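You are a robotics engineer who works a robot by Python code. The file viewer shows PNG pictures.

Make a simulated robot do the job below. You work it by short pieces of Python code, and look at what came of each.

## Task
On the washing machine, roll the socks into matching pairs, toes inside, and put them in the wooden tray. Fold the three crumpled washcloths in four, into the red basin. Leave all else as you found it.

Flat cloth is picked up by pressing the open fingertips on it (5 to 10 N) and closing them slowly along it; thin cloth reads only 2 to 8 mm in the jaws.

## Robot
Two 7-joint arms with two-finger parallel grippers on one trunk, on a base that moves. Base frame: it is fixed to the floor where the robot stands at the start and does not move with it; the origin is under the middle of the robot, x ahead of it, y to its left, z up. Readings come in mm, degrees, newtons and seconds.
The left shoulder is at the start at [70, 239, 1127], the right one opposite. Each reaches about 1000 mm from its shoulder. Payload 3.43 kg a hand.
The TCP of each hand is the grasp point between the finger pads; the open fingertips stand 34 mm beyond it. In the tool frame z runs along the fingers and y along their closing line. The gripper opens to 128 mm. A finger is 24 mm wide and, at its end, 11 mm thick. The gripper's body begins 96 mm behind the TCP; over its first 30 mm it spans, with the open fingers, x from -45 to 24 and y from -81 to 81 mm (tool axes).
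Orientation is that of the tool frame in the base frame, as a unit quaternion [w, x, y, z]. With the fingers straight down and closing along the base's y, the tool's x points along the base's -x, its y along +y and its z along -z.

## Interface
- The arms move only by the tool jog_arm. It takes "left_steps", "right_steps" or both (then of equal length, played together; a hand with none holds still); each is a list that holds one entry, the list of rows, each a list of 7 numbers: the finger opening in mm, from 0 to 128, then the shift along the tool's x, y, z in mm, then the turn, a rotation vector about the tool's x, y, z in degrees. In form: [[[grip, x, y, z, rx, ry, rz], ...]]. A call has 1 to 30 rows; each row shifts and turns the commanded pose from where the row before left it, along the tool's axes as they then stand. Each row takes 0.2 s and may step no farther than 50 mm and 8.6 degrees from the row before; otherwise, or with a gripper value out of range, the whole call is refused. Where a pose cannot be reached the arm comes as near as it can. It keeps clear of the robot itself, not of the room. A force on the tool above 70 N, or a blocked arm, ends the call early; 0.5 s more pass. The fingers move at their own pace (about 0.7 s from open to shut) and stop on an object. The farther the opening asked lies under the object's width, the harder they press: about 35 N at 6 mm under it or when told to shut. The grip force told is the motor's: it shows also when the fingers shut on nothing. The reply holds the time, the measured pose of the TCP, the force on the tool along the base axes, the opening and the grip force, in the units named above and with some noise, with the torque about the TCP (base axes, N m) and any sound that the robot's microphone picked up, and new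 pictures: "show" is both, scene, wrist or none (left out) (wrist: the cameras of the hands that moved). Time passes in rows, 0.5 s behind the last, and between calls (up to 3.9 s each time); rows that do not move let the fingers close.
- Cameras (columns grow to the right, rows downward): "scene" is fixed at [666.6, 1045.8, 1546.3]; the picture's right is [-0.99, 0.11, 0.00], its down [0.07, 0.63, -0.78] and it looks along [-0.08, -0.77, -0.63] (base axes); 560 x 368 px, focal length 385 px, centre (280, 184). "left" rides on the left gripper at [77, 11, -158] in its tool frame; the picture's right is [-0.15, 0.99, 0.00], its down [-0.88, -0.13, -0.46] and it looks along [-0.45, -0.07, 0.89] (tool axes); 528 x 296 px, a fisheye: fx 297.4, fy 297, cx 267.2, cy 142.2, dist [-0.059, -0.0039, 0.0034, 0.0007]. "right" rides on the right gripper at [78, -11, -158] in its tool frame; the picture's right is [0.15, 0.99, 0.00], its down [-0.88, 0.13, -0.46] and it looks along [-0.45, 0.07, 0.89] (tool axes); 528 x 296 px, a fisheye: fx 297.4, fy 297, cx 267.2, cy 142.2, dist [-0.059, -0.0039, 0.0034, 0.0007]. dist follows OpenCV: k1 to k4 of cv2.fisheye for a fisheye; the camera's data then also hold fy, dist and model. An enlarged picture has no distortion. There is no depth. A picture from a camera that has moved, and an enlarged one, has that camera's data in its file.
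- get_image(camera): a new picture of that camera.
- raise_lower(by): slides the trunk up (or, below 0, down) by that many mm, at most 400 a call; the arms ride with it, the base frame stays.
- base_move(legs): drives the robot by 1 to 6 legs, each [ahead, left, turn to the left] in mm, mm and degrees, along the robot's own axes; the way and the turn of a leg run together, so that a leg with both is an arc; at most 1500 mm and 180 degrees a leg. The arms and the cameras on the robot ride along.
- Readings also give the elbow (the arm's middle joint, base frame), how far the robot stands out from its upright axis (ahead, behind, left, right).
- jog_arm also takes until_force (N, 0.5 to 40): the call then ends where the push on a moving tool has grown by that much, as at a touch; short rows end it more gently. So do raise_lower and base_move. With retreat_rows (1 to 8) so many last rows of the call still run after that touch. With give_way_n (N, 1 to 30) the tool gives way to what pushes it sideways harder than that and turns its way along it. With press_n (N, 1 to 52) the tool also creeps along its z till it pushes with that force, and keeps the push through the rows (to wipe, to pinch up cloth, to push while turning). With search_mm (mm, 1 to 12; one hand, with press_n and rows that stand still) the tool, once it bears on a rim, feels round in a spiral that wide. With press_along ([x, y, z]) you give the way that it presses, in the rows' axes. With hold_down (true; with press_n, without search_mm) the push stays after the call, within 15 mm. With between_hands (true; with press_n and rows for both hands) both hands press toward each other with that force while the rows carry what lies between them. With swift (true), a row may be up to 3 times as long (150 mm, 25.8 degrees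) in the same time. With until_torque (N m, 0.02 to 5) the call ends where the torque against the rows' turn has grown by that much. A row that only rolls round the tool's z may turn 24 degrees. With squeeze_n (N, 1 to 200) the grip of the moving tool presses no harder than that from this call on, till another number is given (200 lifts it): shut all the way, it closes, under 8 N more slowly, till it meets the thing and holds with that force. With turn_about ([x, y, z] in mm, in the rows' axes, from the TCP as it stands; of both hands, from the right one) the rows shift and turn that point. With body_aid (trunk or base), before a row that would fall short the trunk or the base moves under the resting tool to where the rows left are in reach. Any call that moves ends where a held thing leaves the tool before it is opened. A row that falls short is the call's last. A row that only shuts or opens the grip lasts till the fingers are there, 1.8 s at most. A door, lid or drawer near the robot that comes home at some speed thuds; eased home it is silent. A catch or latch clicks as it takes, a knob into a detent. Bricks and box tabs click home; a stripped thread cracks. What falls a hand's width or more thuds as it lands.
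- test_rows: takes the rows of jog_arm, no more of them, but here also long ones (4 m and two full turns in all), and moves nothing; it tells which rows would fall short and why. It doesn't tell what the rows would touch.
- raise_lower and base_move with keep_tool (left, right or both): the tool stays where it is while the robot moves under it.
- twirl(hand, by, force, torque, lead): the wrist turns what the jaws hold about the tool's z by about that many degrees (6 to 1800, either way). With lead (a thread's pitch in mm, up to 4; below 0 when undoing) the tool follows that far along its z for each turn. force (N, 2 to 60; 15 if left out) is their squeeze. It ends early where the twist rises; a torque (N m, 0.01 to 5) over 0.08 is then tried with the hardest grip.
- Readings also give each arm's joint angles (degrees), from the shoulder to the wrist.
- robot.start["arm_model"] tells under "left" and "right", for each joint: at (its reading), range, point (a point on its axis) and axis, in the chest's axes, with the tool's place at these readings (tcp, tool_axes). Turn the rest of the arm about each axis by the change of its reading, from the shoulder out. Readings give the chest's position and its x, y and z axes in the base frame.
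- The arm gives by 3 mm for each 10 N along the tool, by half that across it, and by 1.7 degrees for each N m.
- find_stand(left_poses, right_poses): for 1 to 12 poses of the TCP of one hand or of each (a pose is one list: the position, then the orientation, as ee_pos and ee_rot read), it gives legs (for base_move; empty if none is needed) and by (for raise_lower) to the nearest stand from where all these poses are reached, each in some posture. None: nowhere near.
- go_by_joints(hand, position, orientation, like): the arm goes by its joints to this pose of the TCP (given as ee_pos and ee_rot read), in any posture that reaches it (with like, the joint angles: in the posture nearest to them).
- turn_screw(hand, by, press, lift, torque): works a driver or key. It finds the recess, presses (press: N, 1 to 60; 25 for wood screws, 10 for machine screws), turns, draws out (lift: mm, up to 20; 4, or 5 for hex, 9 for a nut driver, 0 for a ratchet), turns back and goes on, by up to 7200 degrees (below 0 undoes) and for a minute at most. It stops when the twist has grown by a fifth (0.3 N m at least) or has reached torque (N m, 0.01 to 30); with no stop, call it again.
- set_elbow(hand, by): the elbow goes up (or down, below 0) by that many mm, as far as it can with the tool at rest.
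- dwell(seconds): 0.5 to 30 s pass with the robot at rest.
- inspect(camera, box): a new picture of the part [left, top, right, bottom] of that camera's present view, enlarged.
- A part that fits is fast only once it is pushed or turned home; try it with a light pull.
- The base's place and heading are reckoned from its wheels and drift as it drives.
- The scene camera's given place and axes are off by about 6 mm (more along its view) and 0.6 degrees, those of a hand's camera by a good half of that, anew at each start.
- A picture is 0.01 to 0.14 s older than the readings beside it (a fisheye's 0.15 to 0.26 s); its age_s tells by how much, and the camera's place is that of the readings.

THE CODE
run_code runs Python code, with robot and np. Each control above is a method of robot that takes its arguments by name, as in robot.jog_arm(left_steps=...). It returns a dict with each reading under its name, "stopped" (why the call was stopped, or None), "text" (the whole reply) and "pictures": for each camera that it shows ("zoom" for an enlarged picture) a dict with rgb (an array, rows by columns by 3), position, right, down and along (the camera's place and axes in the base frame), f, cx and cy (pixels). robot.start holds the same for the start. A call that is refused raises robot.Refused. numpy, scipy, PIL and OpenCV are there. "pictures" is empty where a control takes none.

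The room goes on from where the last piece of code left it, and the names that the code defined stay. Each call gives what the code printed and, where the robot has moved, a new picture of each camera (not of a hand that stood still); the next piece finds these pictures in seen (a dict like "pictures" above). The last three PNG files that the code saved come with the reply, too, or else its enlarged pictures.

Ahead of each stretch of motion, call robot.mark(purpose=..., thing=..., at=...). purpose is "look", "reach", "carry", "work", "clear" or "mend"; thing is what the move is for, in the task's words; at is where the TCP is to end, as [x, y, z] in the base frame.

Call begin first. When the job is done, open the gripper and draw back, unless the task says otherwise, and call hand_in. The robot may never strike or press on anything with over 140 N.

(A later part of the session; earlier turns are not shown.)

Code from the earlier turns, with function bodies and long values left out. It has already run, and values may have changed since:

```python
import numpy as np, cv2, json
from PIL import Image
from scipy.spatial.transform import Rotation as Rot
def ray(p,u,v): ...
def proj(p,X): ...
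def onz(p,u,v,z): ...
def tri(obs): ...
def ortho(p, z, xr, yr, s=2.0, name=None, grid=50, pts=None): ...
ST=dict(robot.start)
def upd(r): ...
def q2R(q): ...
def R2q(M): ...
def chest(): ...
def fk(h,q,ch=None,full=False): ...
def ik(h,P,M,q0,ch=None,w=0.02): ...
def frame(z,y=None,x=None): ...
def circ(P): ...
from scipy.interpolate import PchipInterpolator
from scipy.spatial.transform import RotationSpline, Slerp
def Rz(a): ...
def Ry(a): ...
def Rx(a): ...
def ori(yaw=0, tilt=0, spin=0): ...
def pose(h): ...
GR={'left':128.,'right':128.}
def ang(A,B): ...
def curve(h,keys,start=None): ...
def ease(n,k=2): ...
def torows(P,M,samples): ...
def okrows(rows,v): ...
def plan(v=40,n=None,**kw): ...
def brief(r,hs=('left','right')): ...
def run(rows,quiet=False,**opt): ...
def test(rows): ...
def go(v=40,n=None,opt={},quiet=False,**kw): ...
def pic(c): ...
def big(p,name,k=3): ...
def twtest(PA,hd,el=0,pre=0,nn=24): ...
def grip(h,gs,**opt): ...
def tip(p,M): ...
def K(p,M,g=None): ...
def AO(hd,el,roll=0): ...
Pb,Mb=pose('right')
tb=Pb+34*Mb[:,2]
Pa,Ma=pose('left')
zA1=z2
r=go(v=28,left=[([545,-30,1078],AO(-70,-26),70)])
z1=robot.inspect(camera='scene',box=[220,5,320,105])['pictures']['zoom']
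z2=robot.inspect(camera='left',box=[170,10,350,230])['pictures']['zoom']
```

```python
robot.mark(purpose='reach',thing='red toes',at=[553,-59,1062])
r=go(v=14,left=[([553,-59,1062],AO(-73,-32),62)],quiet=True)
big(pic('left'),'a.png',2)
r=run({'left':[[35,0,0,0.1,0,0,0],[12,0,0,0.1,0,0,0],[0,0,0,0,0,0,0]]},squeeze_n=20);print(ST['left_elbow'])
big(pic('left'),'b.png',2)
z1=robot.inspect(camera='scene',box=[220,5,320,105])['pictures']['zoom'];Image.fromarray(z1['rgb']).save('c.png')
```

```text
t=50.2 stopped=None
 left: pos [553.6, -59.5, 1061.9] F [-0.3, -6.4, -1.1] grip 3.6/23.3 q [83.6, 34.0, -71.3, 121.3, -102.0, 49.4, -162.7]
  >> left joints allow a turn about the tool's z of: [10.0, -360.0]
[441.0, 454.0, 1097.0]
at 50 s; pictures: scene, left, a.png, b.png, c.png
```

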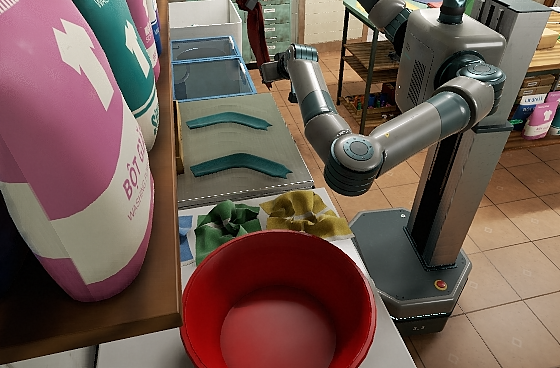

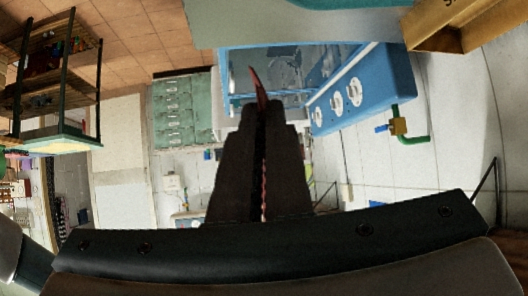

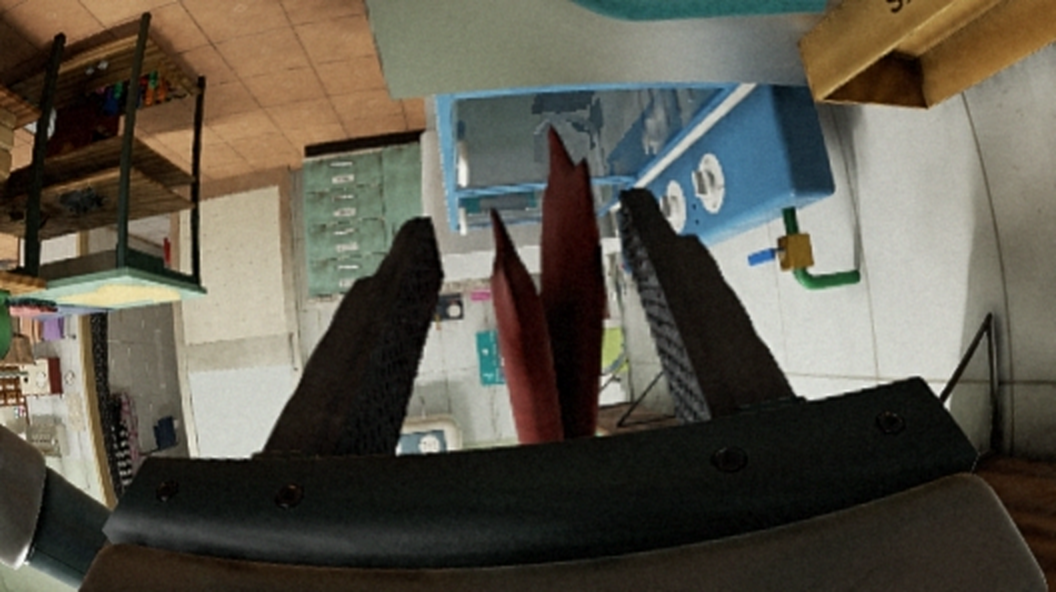

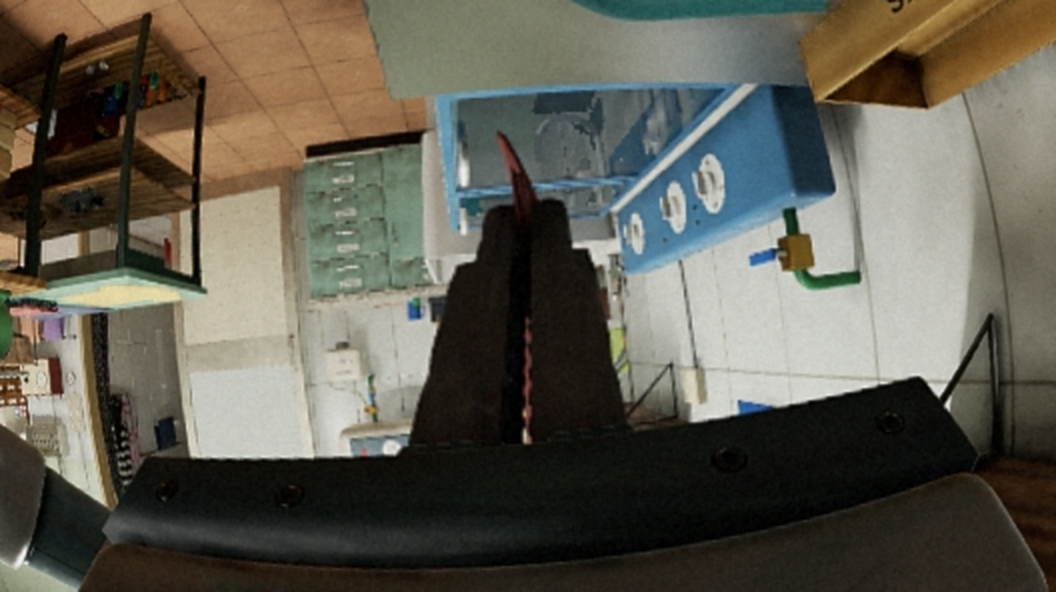

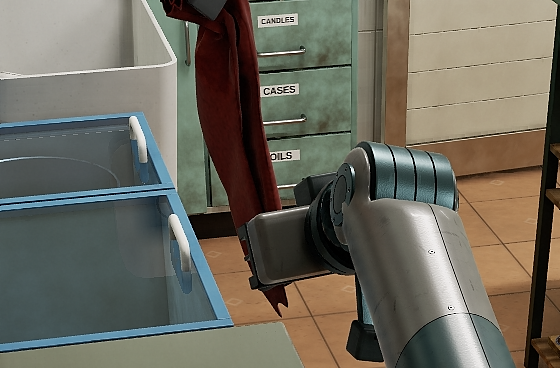

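```python
PA0=pose('left')[0].copy()
def Aframe(hd,el):
    M=AO(hd,el);a=M[:,2];u=-M[:,0];f=np.cross(u,a)
    return a,u,f
def Bstate():
    Pa,Ma=pose('left');Pb,Mb=pose('right');tb=Pb+34*Mb[:,2]
    a=Ma[:,2];hd=np.degrees(np.arctan2(a[1],a[0]));el=np.degrees(np.arcsin(a[2]));a,u,f=Aframe(hd,el)
    D=tb-(Pa-15*a);return dict(hd=round(hd,1),el=round(el,1),lat=round(-D@a),d=round(D@u),f=round(D@f))
print(Bstate(),Aframe(-73,-32))
def wind(th0,th1,tab,PA,n=None):
    # tab rows: theta, hd, el, lat, d, f, Byaw, Btilt
    tab=np.array(tab,float);F=PchipInterpolator(tab[:,0],tab[:,1:])
    n=n or int(abs(th1-th0)/8.4)
    while True:
        sa=[];sb=[]
        for w in ease(n,1):
            th=th0+(th1-th0)*w;hd,el,lat,d,ff,by,bt=F(th)
            a,u,f=Aframe(hd,el);Mb=ori(by,bt)
            sa.append((PA,AO(hd,el,th),0));sb.append((tip(PA-15*a-lat*a+d*u+ff*f,Mb),Mb,0))
        rows={'left':torows(*pose('left'),sa),'right':torows(*pose('right'),sb)}
        if all(okrows(x,40) for x in rows.values()): return rows
        n+=1
b=Bstate()
WT=[[0,-73,-32,b['lat'],b['d'],b['f'],18,40],[90,-73,-22,38,196,36,18,48],[180,-73,-12,48,156,34,18,56],[270,-73,-6,42,114,32,18,64],[330,-73,-5,30,86,30,18,68]]
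rows=wind(0,150,WT,PA0);print(len(rows['left']));t=test(rows)
if 'every row' in t['text']:
    robot.mark(purpose='work',thing='roll the red socks',at=list(PA0))
    r=run(rows);print(ST['left_elbow'],Bstate())
    big(pic('left'),'a.png',2);big(pic('right'),'b.png',2)
    z1=robot.inspect(camera='scene',box=[220,5,320,105])['pictures']['zoom'];Image.fromarray(z1['rgb']).save('c.png')
```

```text
{'hd': np.float64(-73.2), 'el': np.float64(-32.1), 'lat': 23, 'd': 199, 'f': 38} (array([ 0.24794527, -0.81099243, -0.52991926]), array([ 0.1549334 , -0.50676431,  0.8480481 ]), array([9.56304756e-01, 2.92371705e-01, 2.77555756e-17]))
19
every row is in reach
t=54.5 stopped=None
 left: pos [553.3, -59.1, 1061.6] F [-0.1, -8.2, -0.7] grip 3.6/21.3 q [56.0, 28.6, -45.7, 124.8, -111.9, 51.9, -23.5]
 right: pos [556.2, -43.0, 1264.3] F [0.0, 0.4, 1.2] grip 6.3/23.5 q [135.1, 31.9, -92.6, 122.2, -98.5, 73.4, -100.4]
  >> left joints allow a turn about the tool's z of: [220.0, -220.0] | right joints allow a turn about the tool's z of: [280.0, -70.0]
[404.0, 424.0, 929.0] {'hd': np.float64(-73.0), 'el': np.float64(-14.7), 'lat': 46, 'd': 172, 'f': 35}
at 54 s; pictures: scene, right, left, a.png, b.png, c.png
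```

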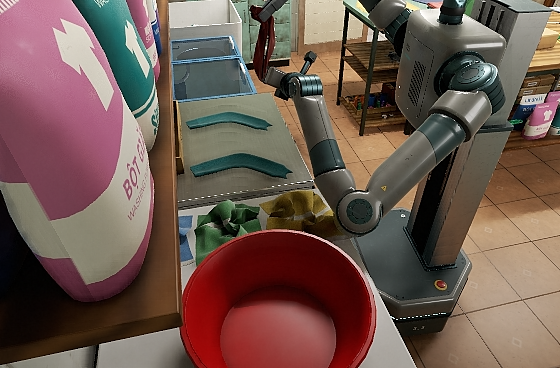

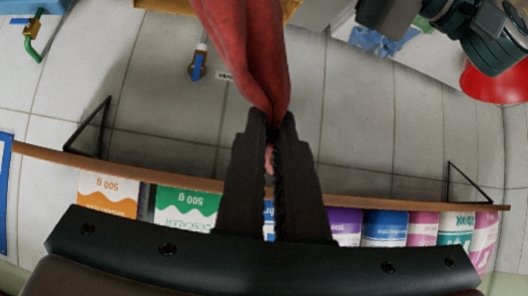

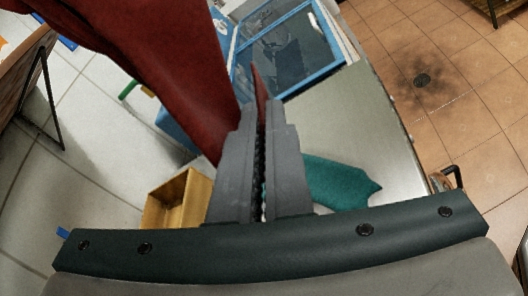

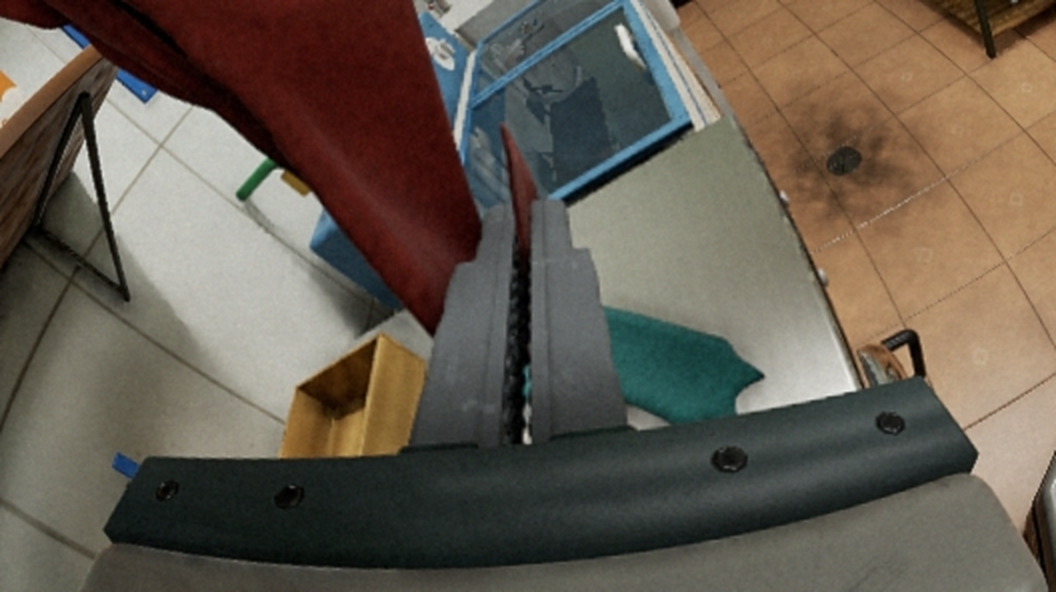

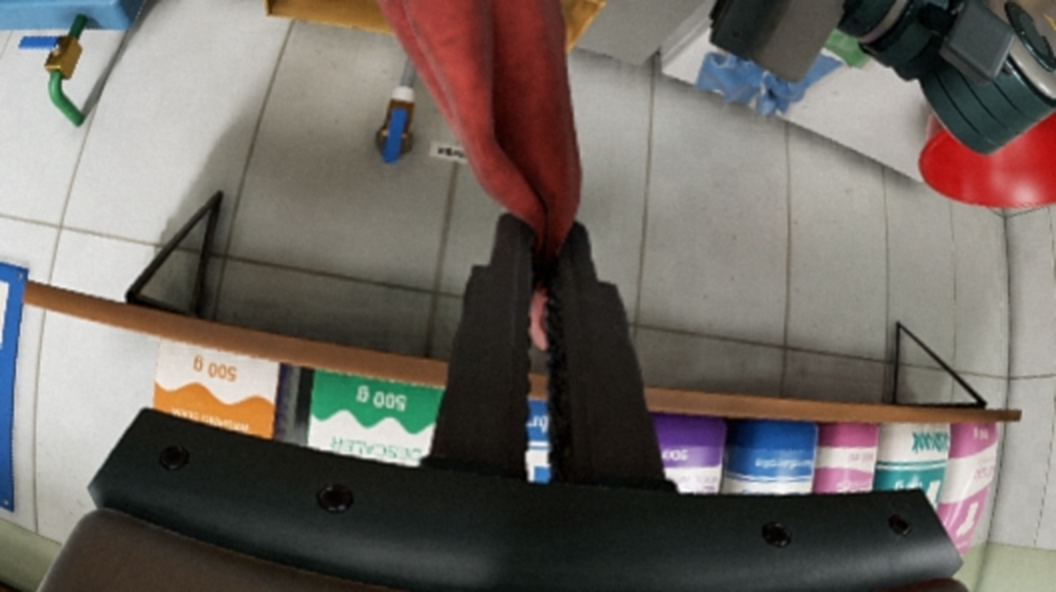

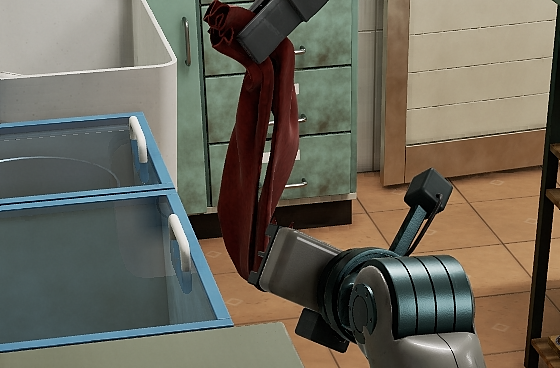

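```python
robot.mark(purpose='work',thing='roll the red socks (elbow clear of the cloths)',at=list(PA0))
r=upd(robot.set_elbow(hand='left',by=150));brief(r,['left']);print(ST['left_elbow'])
WT=[[150,-73,-14.7,46,172,35,18,53],[210,-73,-12,48,150,33,18,58],[270,-73,-10,44,124,32,18,62],[330,-73,-10,32,94,30,18,66]]
rows=wind(150,255,WT,PA0);print(len(rows['left']));t=test(rows)
if 'every row' in t['text'] and ST['left_elbow'][2]>1030:
    robot.mark(purpose='work',thing='roll the red socks',at=list(PA0))
    r=run(rows);print(ST['left_elbow'],Bstate())
    big(pic('left'),'a.png',2);big(pic('right'),'b.png',2)
    z1=robot.inspect(camera='scene',box=[220,5,320,105])['pictures']['zoom'];Image.fromarray(z1['rgb']).save('c.png')
```

```text
t=56.1 stopped=None
 left: pos [553.5, -59.2, 1061.9] F [0.3, -8.2, -0.5] grip 3.6/20.9 q [81.6, 39.6, -80.0, 124.7, -119.7, 24.9, -3.0]
[417.0, 488.0, 1082.0]
14
every row is in reach
t=59.3 stopped=None
 left: pos [553.3, -58.9, 1061.9] F [0.6, -8.7, -0.6] grip 3.6/20.9 q [58.2, 32.8, -52.6, 125.1, -113.9, 40.2, 84.4]
 right: pos [545.4, -24.6, 1217.8] F [-1.4, 1.2, 1.7] grip 6.3/22.6 q [132.0, 29.5, -95.7, 133.0, -115.5, 75.2, -84.4]
  >> left joints allow a turn about the tool's z of: [320.0, -110.0] | right joints allow a turn about the tool's z of: [280.0, -120.0]
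[399.0, 450.0, 946.0] {'hd': np.float64(-72.9), 'el': np.float64(-10.1), 'lat': 44, 'd': 131, 'f': 32}
at 59 s; pictures: scene, right, left, a.png, b.png, c.png
```

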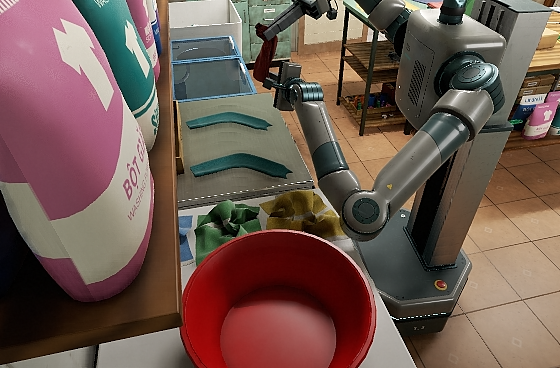

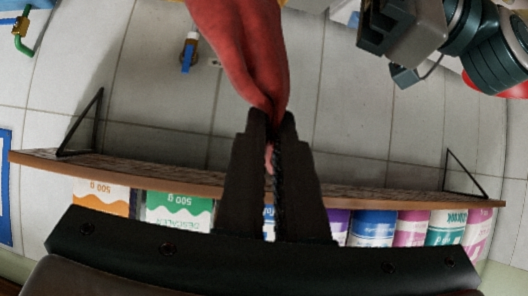

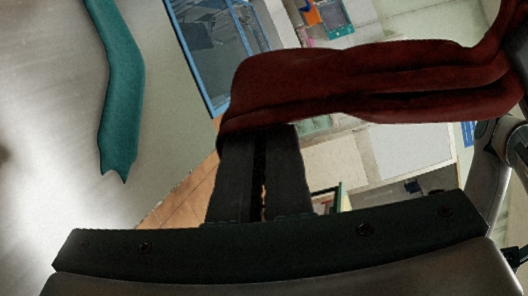

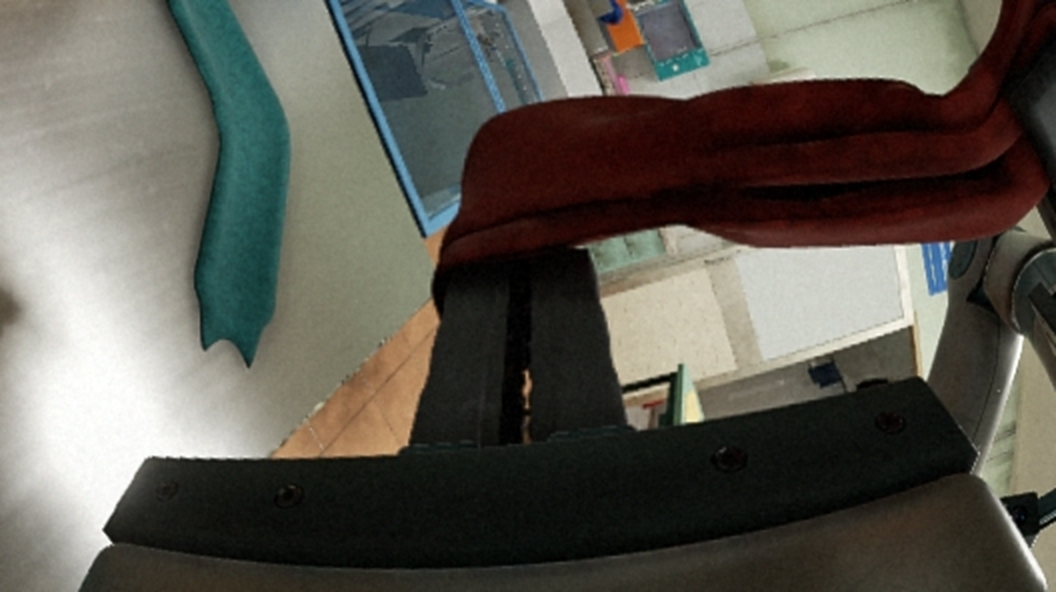

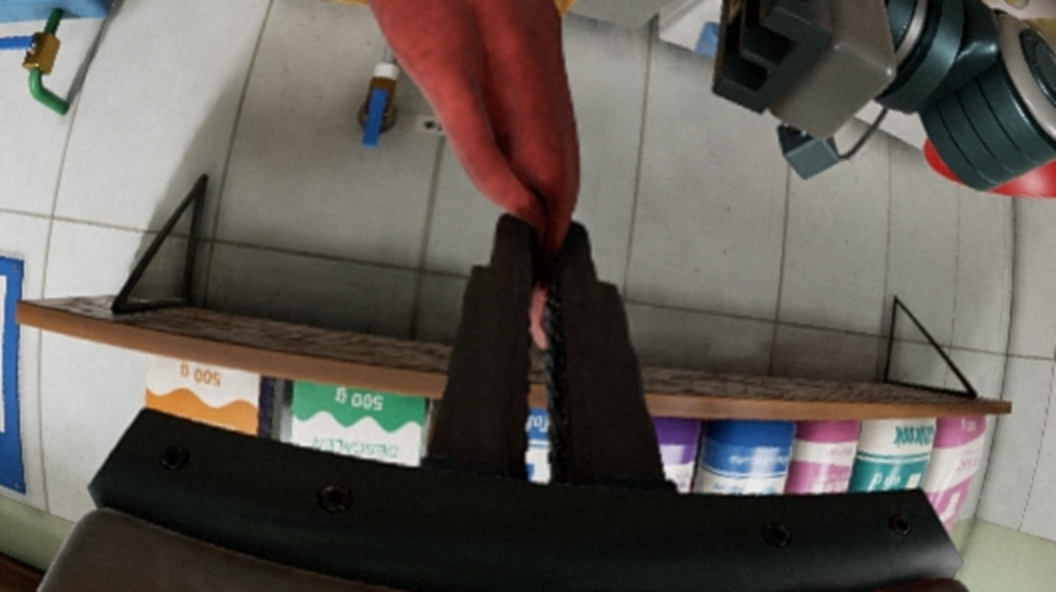

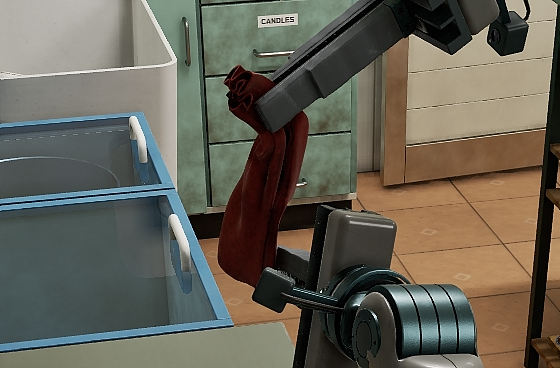

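```python
pl=pic('left');Pa,Ma=pose('left')
def tooltx(p,u,v,x,h='left'):
    P,M=pose(h);o,d=ray(p,u,v);o=M.T@(o-P);d=M.T@d;return (o+d*(x-o[0])/d[0]).round()
for nm,u,v,x in(('near edge',260,126,14),('near edge',222,134,10),('near edge l',218,155,-10),('far edge',260,52,20),('far edge',300,48,22),('near edge',340,113,22),('near edge',400,122,22),('far',440,40,35),('step',232,131,12),('tip',250,103,12)):
    print(nm,tooltx(pl,u,v,x))
z2=robot.inspect(camera='left',box=[190,20,400,200])
z1=robot.inspect(camera='scene',box=[240,30,310,100])
z1=robot.inspect(camera='scene',box=[250,160,400,260])
```

```text
near edge [ 14.  -3. -13.]
near edge [ 10. -25.  -8.]
near edge l [-10. -34.   5.]
far edge [ 20.  -6. 189.]
far edge [ 22.  39. 168.]
near edge [ 22.  38. -29.]
near edge [ 22.  62. -47.]
far [ 35. 172.  93.]
step [ 12. -19. -10.]
tip [ 12. -11.  32.]
at 59 s; pictures: 123_zoom.png, 124_zoom.png, 125_zoom.png
```

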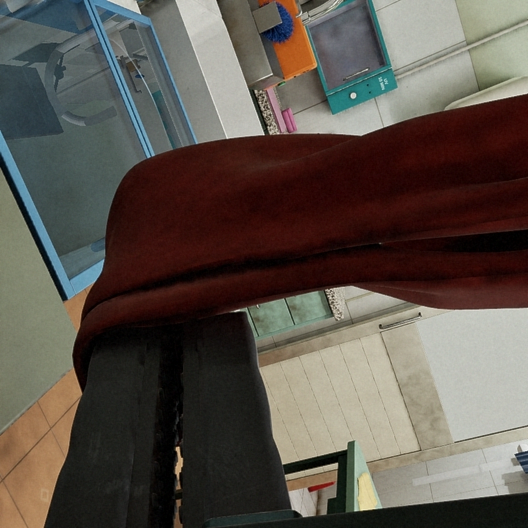

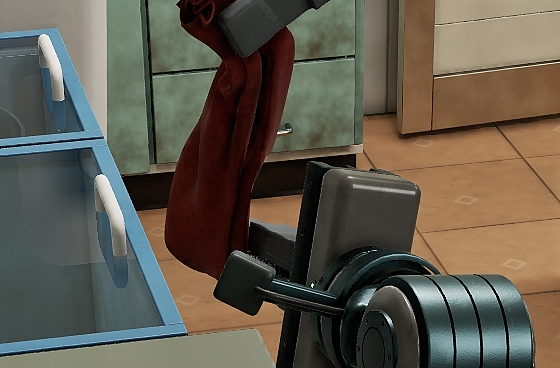

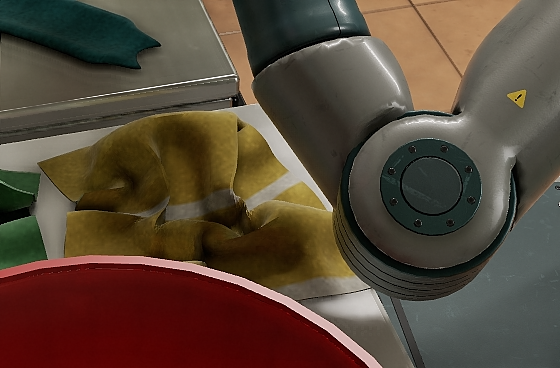

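```python
def wind2(tab,n=None,ga=0,gb=0):
    # tab rows: w, Ax,Ay,Az, theta, hd, el, lat, d, f, Byaw, Btilt
    tab=np.array(tab,float);F=PchipInterpolator(tab[:,0],tab[:,1:]);n=n or 4
    while True:
        sa=[];sb=[]
        for w in ease(n,2):
            x,y,z,th,hd,el,lat,d,ff,by,bt=F(tab[0,0]+w*(tab[-1,0]-tab[0,0]));PA=np.array([x,y,z])
            a,u,f=Aframe(hd,el);Mb=ori(by,bt)
            sa.append((PA,AO(hd,el,th),ga));sb.append((tip(PA-15*a-lat*a+d*u+ff*f,Mb),Mb,gb))
        rows={'left':torows(*pose('left'),sa),'right':torows(*pose('right'),sb)}
        if all(okrows(x,24) for x in rows.values()): return rows
        n+=1
tab=[[0,553,-59,1062,255,-73,-10,44,131,32,18,60.8],
     [1,620,-54,1100,290,-74,-8,28,114,22,18,68],
     [1.6,665,-50,1120,305,-75,-6,14,92,-22,17,80],
     [2.2,680,-50,1125,310,-75,-5,4,52,-56,16,90],
     [2.6,680,-50,1125,310,-75,-5,0,18,-66,15,95]]
rows=wind2(tab);print(len(rows['left']));t=test(rows)
if 'every row' in t['text']:
    robot.mark(purpose='work',thing='roll the red socks',at=[680,-50,1125])
    r=run(rows);print(ST['left_elbow'],ST['right_elbow'],Bstate())
    big(pic('left'),'a.png',2);big(pic('right'),'b.png',2)
    z1=robot.inspect(camera='scene',box=[180,10,300,110])['pictures']['zoom'];Image.fromarray(z1['rgb']).save('c.png')
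```

```text
14
right hand would fall short: row 11, 12, 13 (row 11: joint 5 at its end (1 is at the shoulder); short by 10.0 mm and 2.0 degrees; the last pose is in reach with the trunk moved by -100.0 mm; with body_aid the robot looks for a place from which the rows are in reach)
at 59 s; pictures: scene
```

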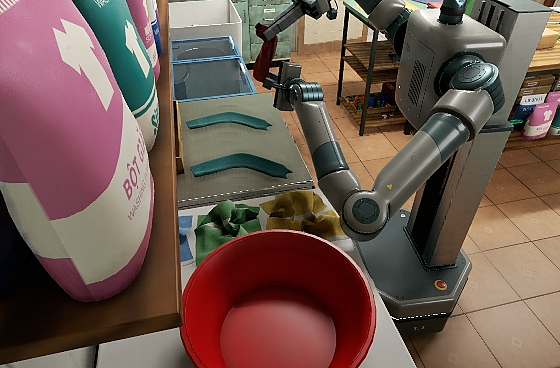

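```python
tab=[[0,553,-59,1062,255,-73,-10,44,131,32,18,60.8],
     [1,620,-54,1100,290,-74,-8,28,114,22,18,66],
     [1.6,665,-50,1120,305,-75,-6,14,92,-22,19,72],
     [2.2,680,-50,1125,310,-75,-5,4,54,-54,20,76],
     [2.6,680,-50,1125,310,-75,-5,0,24,-64,20,78]]
rows=wind2(tab);print(len(rows['left']));t=test(rows)
if 'every row' in t['text']:
    robot.mark(purpose='work',thing='roll the red socks',at=[680,-50,1125])
    r=run(rows);print(ST['left_elbow'],ST['right_elbow'],Bstate())
    big(pic('left'),'a.png',2);big(pic('right'),'b.png',2)
    z1=robot.inspect(camera='scene',box=[180,10,300,110])['pictures']['zoom'];Image.fromarray(z1['rgb']).save('c.png')
```

```text
14
every row is in reach
t=62.7 stopped=None
 left: pos [679.7, -51.4, 1123.5] F [-2.8, -9.8, -2.0] grip 3.6/20.8 q [62.7, 24.7, -43.7, 99.7, -87.4, 43.4, 108.8]
 right: pos [585.4, -65.9, 1156.8] F [2.1, 2.5, 3.0] grip 6.3/23.2 q [115.8, 37.4, -102.4, 142.8, -155.2, 78.9, -77.7]
  >> left joints allow a turn about the tool's z of: [280.0, -190.0] | right joints allow a turn about the tool's z of: [320.0, -130.0]
[435.0, 398.0, 965.0] [397.0, -474.0, 1278.0] {'hd': np.float64(-74.8), 'el': np.float64(-5.2), 'lat': 1, 'd': 25, 'f': -62}
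at 63 s; pictures: scene, right, left, a.png, b.png, c.png
```

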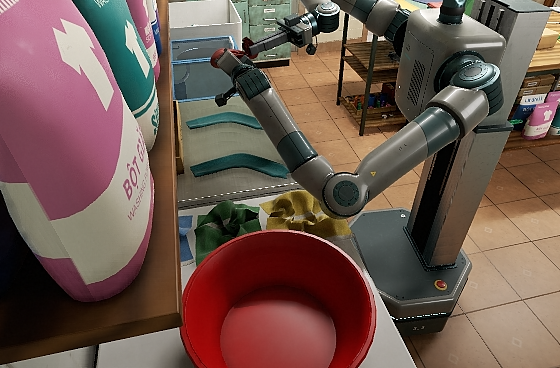

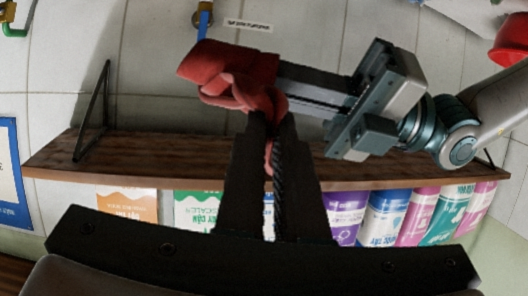

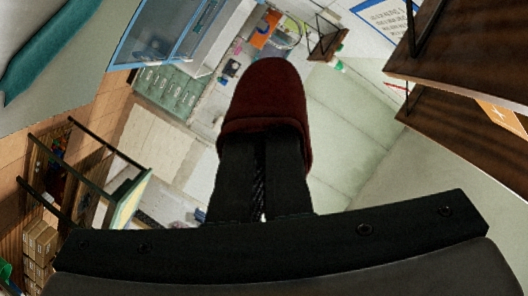

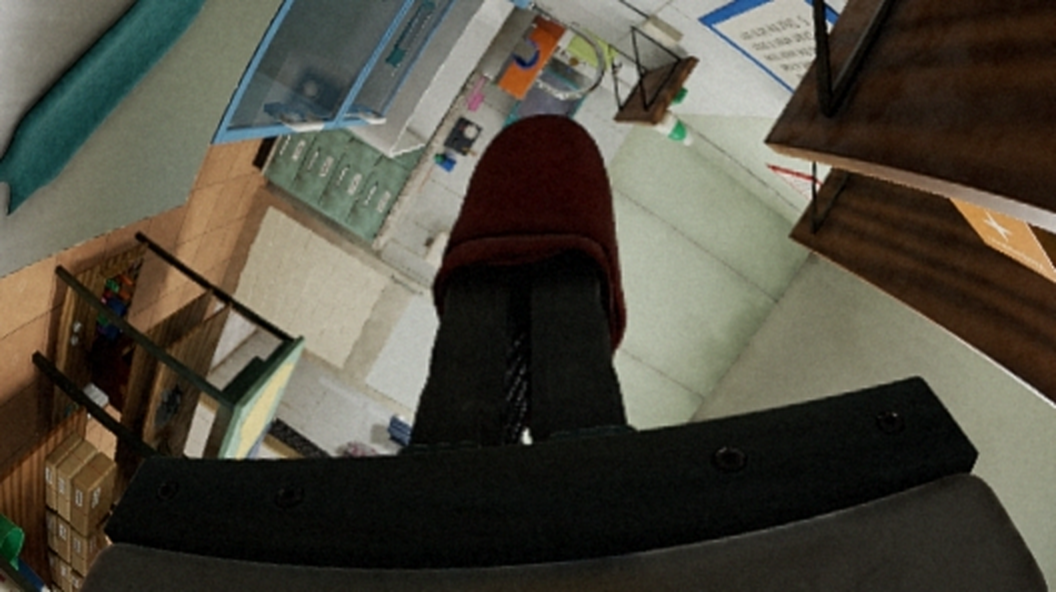

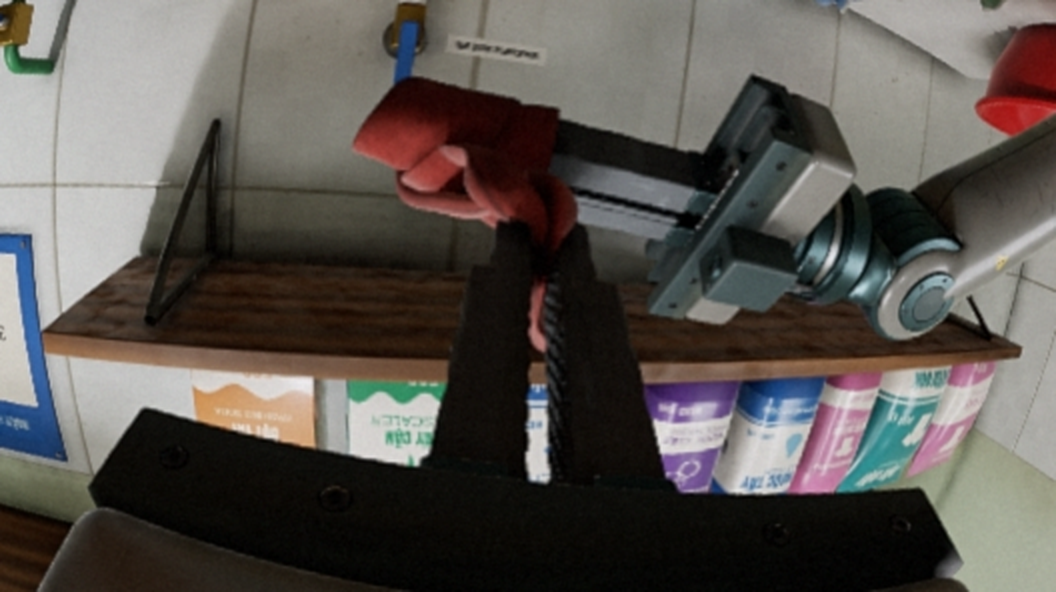

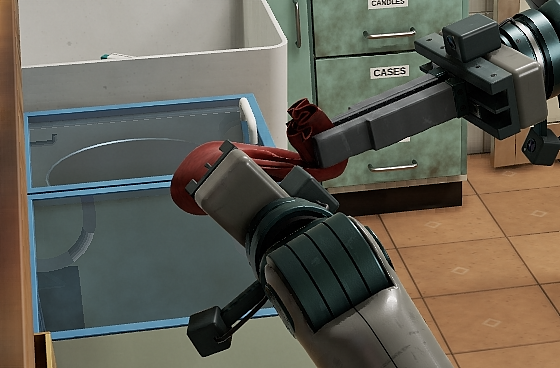

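```python
z2=robot.inspect(camera='right',box=[160,20,340,170])['pictures']['zoom']
z1=robot.inspect(camera='scene',box=[205,25,275,80])
pr=pic('right');Pa,Ma=pose('left')
for zz in (-40,0,34,60,80): print(zz,proj(pr,Pa+zz*Ma[:,2]).round(),proj(z2,Pa+zz*Ma[:,2]).round())
```

```text
-40 [291.  81.] [381. 246.]
0 [247.  72.] [265. 219.]
34 [210.  64.] [162. 195.]
60 [182.  59.] [ 80. 176.]
80 [161.  56.] [ 15. 161.]
at 63 s; pictures: 134_zoom.png, 135_zoom.png
```

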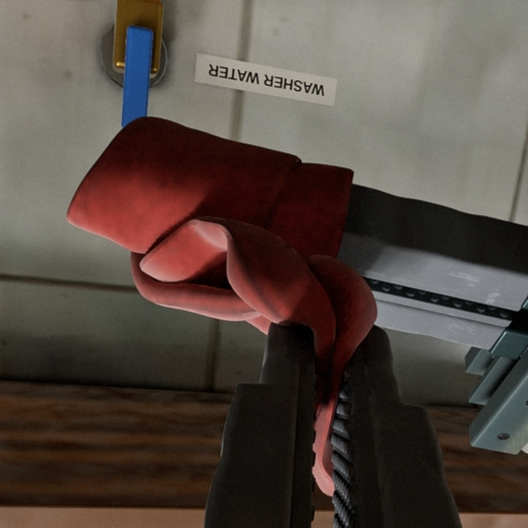

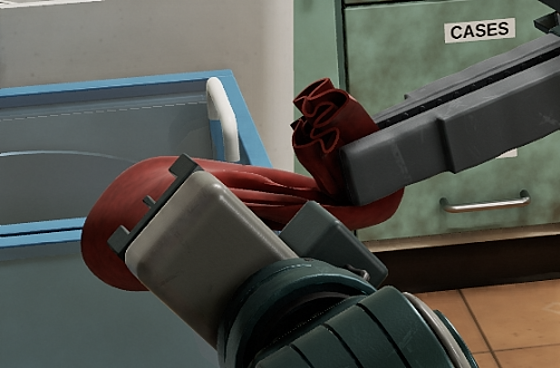

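```python
def boxpts(x,y,z,st=12):
    g=[np.linspace(a,b,max(2,int(abs(b-a)/st)+1)) for a,b in(x,y,z)]
    X=np.stack(np.meshgrid(*g,indexing='ij'),-1).reshape(-1,3)
    return X
def handpts(g,h='right'):
    s=-11 if h=='right' else 11
    L=[boxpts((-12,12),(sg*g/2,sg*(g/2+12)),(-10,34)) for sg in(1,-1)]+[boxpts((-12,12),(sg*g/2,sg*(g/2+22)),(-96,-10)) for sg in(1,-1)]
    L+=[boxpts((-45,24),(-81,81),(-126,-96),16),boxpts((-60,35),(-70,70),(-185,-126),20),boxpts((55,100),(s-22,s+22),(-182,-135),15),boxpts((-50,50),(-50,50),(-290,-185),25)]
    return np.vstack(L)
from scipy.spatial import cKDTree
def unroll(h,rows):
    P,M=pose(h);out=[]
    for r in rows:
        P=P+M@np.array(r[1:4]);M=M@Rot.from_rotvec(np.radians(r[4:7])).as_matrix();out.append((P,M,r[0]))
    return out
def cloud(h,P,M,g): return P+handpts(g,h)@M.T
def clearance(rows,extra=None):
    n=len(next(iter(rows.values())))
    U={h:(unroll(h,rows[h]) if h in rows else [(*pose(h),ST[h+'_grip_width'])]*n) for h in('left','right')}
    o=[]
    for i in range(n):
        a=cloud('left',*U['left'][i]);b=cloud('right',*U['right'][i])
        d=cKDTree(a).query(b)[0].min()
        e=None if extra is None else round(cKDTree(extra).query(b if 'right' in rows else a)[0].min())
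        o.append((round(d),e,round(min(a[:,2].min(),b[:,2].min()))))
    return o
Pa,Ma=pose('left');a=Ma[:,2];C=Pa+17*a;print(C)
axis=np.array([Pa+t*a for t in np.linspace(-28,60,12)])
MB=ori(105,45,180)
pre=C+np.array([0,0,8])-85*MB[:,2]
Pb,Mb=pose('right')
mid=Slerp([0,1],Rot.from_matrix([Mb,MB]))
GR['right']=80
rows=plan(v=30,right=[(Pb+[-12,-25,32],mid(0.15).as_matrix(),85),([620,-150,1225],mid(0.65).as_matrix(),100),(pre,MB,110)])
rows['right']=[[80,0,0,0,0,0,0]]+rows['right']
print(len(rows['right']),pre,clearance(rows,axis));t=test(rows)
```

```text
[ 684.1329042   -67.73909534 1121.9561982 ]
25 [ 699.68898386 -125.795175   1190.0602746 ] [(33, 62, 1055), (36, 66, 1055), (43, 74, 1055), (55, 86, 1055), (65, 95, 1055), (72, 99, 1055), (80, 102, 1055), (87, 105, 1055), (94, 107, 1055), (95, 109, 1055), (95, 110, 1055), (95, 110, 1055), (93, 110, 1055), (91, 108, 1055), (89, 105, 1055), (86, 102, 1055), (82, 98, 1055), (77, 92, 1055), (71, 85, 1055), (65, 78, 1055), (60, 72, 1055), (58, 67, 1055), (58, 66, 1055), (57, 67, 1055), (57, 68, 1055)]
every row is in reach
at 63 s; pictures: scene
```

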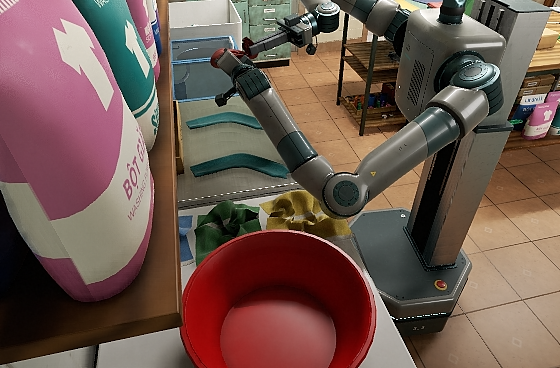

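```python
robot.mark(purpose='reach',thing='red roll',at=list(pre))
r=run(rows);print(ST['left_elbow'],ST['right_elbow'])
big(pic('left'),'a.png',2);big(pic('right'),'b.png',3)
z1=robot.inspect(camera='scene',box=[190,20,290,110])['pictures']['zoom'];Image.fromarray(z1['rgb']).save('c.png')
```

```text
t=69.9 stopped=None
 right: pos [699.0, -125.1, 1190.0] F [0.5, 2.4, 1.5] grip 110.6/0.1 q [108.1, 28.1, -86.9, 55.8, -39.9, 93.5, -67.0]
  >> right joints allow a turn about the tool's z of: [260.0, -110.0]
[435.0, 398.0, 966.0] [443.0, -412.0, 1251.0]
at 70 s; pictures: scene, right, a.png, b.png, c.png
```

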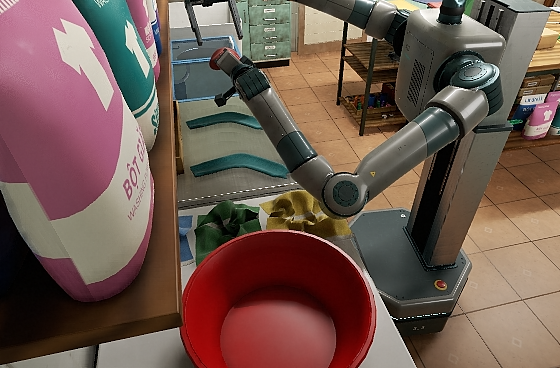

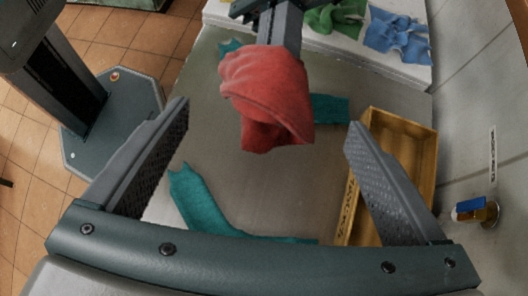

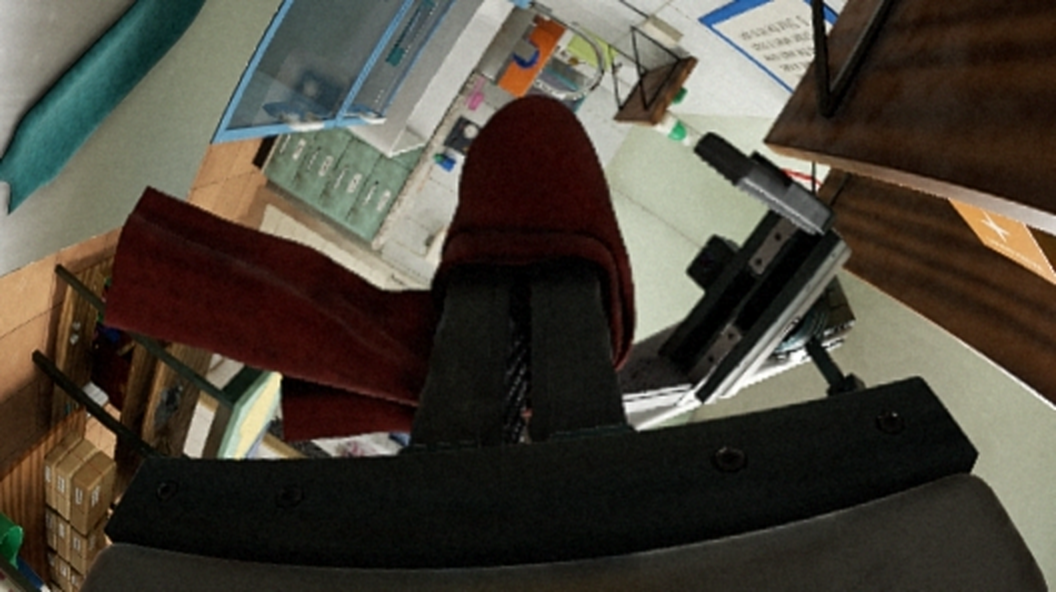

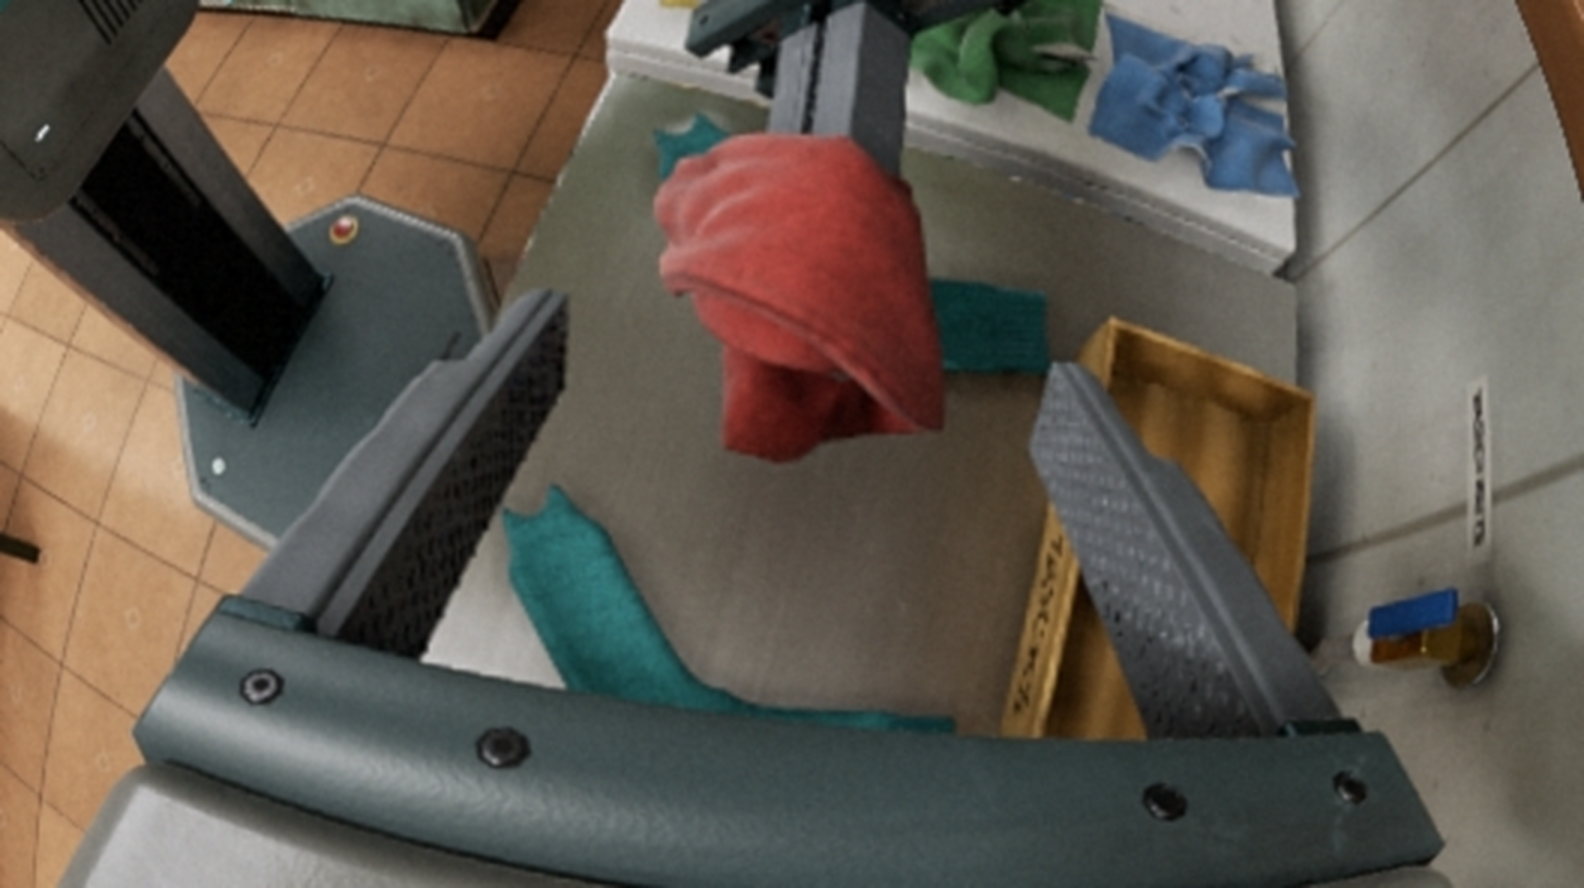

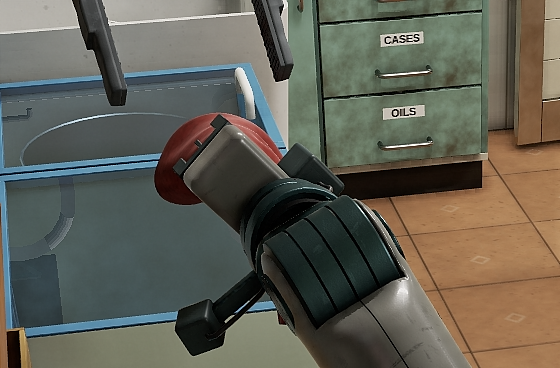

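```python
pl=pic('left');Pa,Ma=pose('left');a,u,f=Aframe(-74.8,-5.2)
def onf(p,uu,vv,ff):
    o,d=ray(p,uu,vv);X=o+d*((Pa+ff*f-o)@f)/(d@f)-Pa;return round(X@a),round(X@u)
for ff in(-15,-25,-35):
    print(ff,[onf(pl,x/2,y/2,ff) for x,y in((150,187),(105,320),(285,378),(283,440))])
z2=robot.inspect(camera='right',box=[195,20,345,170])['pictures']['zoom']
z3=robot.inspect(camera='left',box=[40,30,330,240])['pictures']['zoom']
```

```text
-15 [(-35, -108), (-83, -87), (-71, -50), (-86, -45)]
-25 [(-20, -117), (-74, -93), (-60, -50), (-77, -45)]
-35 [(-5, -125), (-65, -98), (-49, -51), (-68, -45)]
at 70 s; pictures: 145_zoom.png, 146_zoom.png
```

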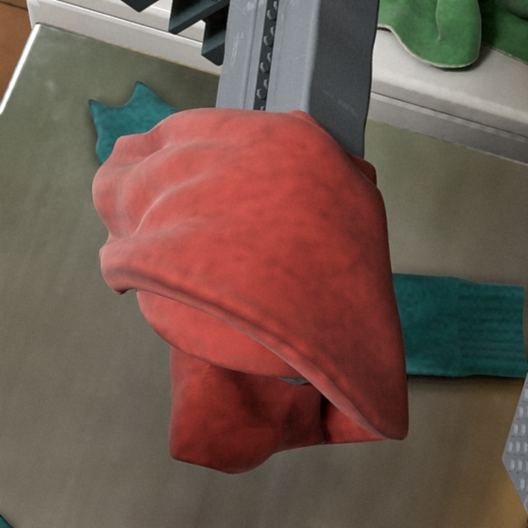

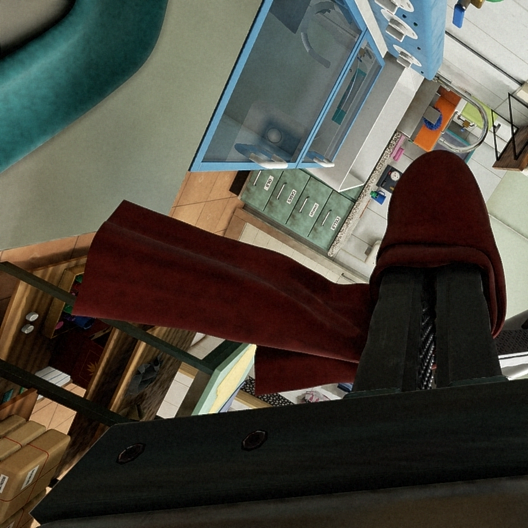

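```python
Pa,Ma=pose('left');q=list(ST['left_joint angles']);q[6]+=59
robot.mark(purpose='work',thing='roll the red socks',at=list(Pa))
r=upd(robot.go_by_joints(hand='left',position=list(map(float,Pa)),orientation=R2q(Ma@Rz(-59)),like=q));brief(r,['left']);print(ST['left_elbow'])
pl=pic('left');pr=pic('right');big(pl,'a.png',2)
z2=robot.inspect(camera='right',box=[195,20,345,170])['pictures']['zoom'];Image.fromarray(z2['rgb']).save('b.png')
z1=robot.inspect(camera='scene',box=[190,20,290,110])['pictures']['zoom'];Image.fromarray(z1['rgb']).save('c.png')
```

```text
t=72.1 stopped=None
 left: pos [680.8, -51.3, 1123.5] F [0.7, -9.6, -0.8] grip 3.6/20.5 q [88.1, 35.6, -83.8, 99.6, -45.0, 15.3, 143.1]
[437.0, 462.0, 1118.0]
at 72 s; pictures: scene, left, a.png, b.png, c.png
```

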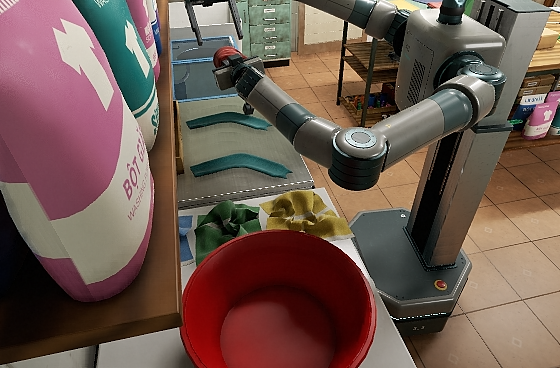

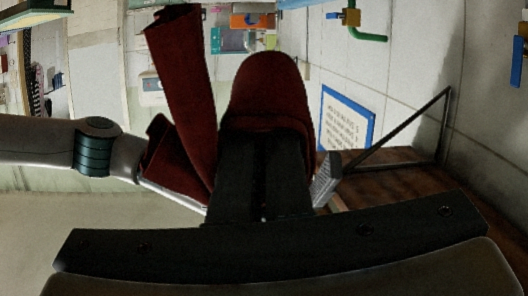

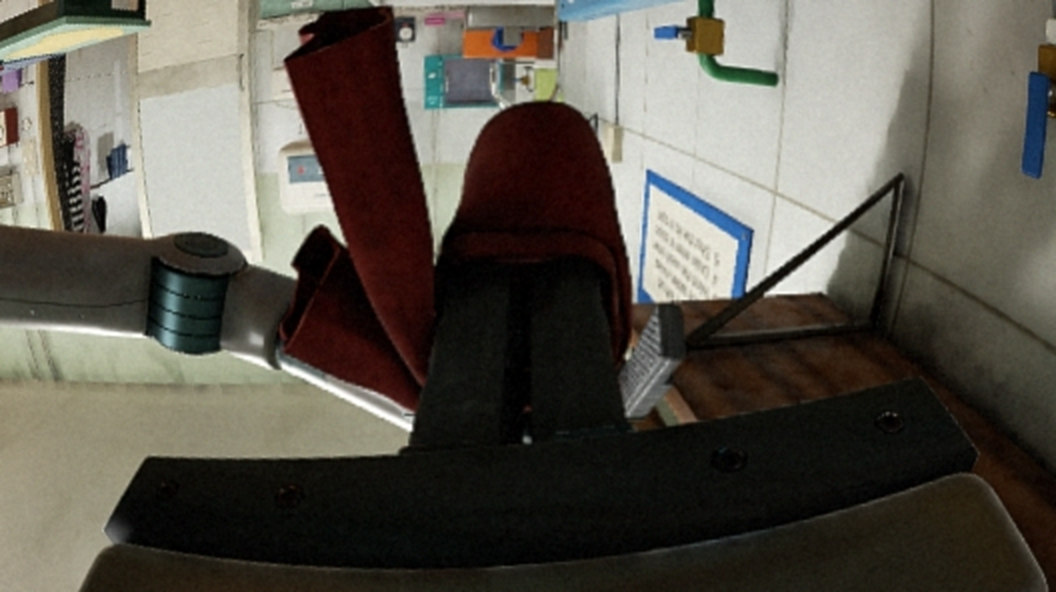

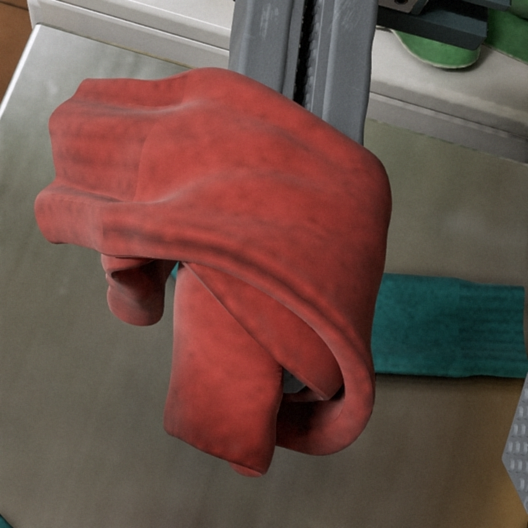

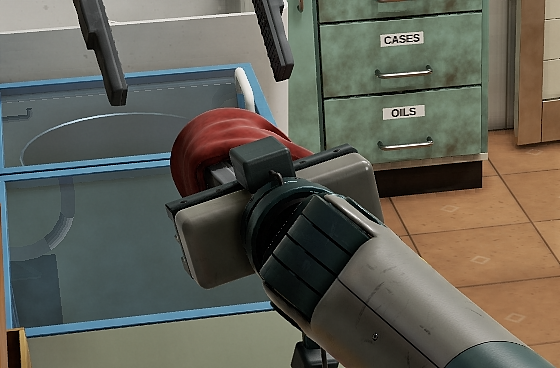

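```python
Pa,Ma=pose('left');a,u,f=Aframe(-74.8,-5.2)
def RP(aa,uu,ff): return Pa+aa*a+uu*u+ff*f
rows=plan(v=16,right=[(RP(5,62,0),MB,84),(RP(-16,40,0),MB,78),(RP(-7,6,0),MB,74)])
print(len(rows['right']),clearance(rows));t=test(rows)
if 'every row' in t['text']:
    robot.mark(purpose='reach',thing='red roll',at=list(RP(-7,6,0)))
    r=run(rows)
    pl=pic('left');pr=pic('right');big(pl,'a.png',2);big(pr,'b.png',2)
    z1=robot.inspect(camera='scene',box=[190,20,290,110])['pictures']['zoom'];Image.fromarray(z1['rgb']).save('c.png')
```

```text
9 [(49, None, 1033), (44, None, 1033), (40, None, 1033), (28, None, 1033), (22, None, 1033), (15, None, 1033), (13, None, 1033), (12, None, 1033), (12, None, 1033)]
every row is in reach
t=74.6 stopped=None
 right: pos [678.3, -45.0, 1129.9] F [1.1, 3.0, 0.6] grip 75.6/0.1 q [105.0, 27.2, -89.7, 69.1, -40.8, 79.3, -62.0]
  >> right joints allow a turn about the tool's z of: [260.0, -120.0]
at 75 s; pictures: scene, right, a.png, b.png, c.png
```

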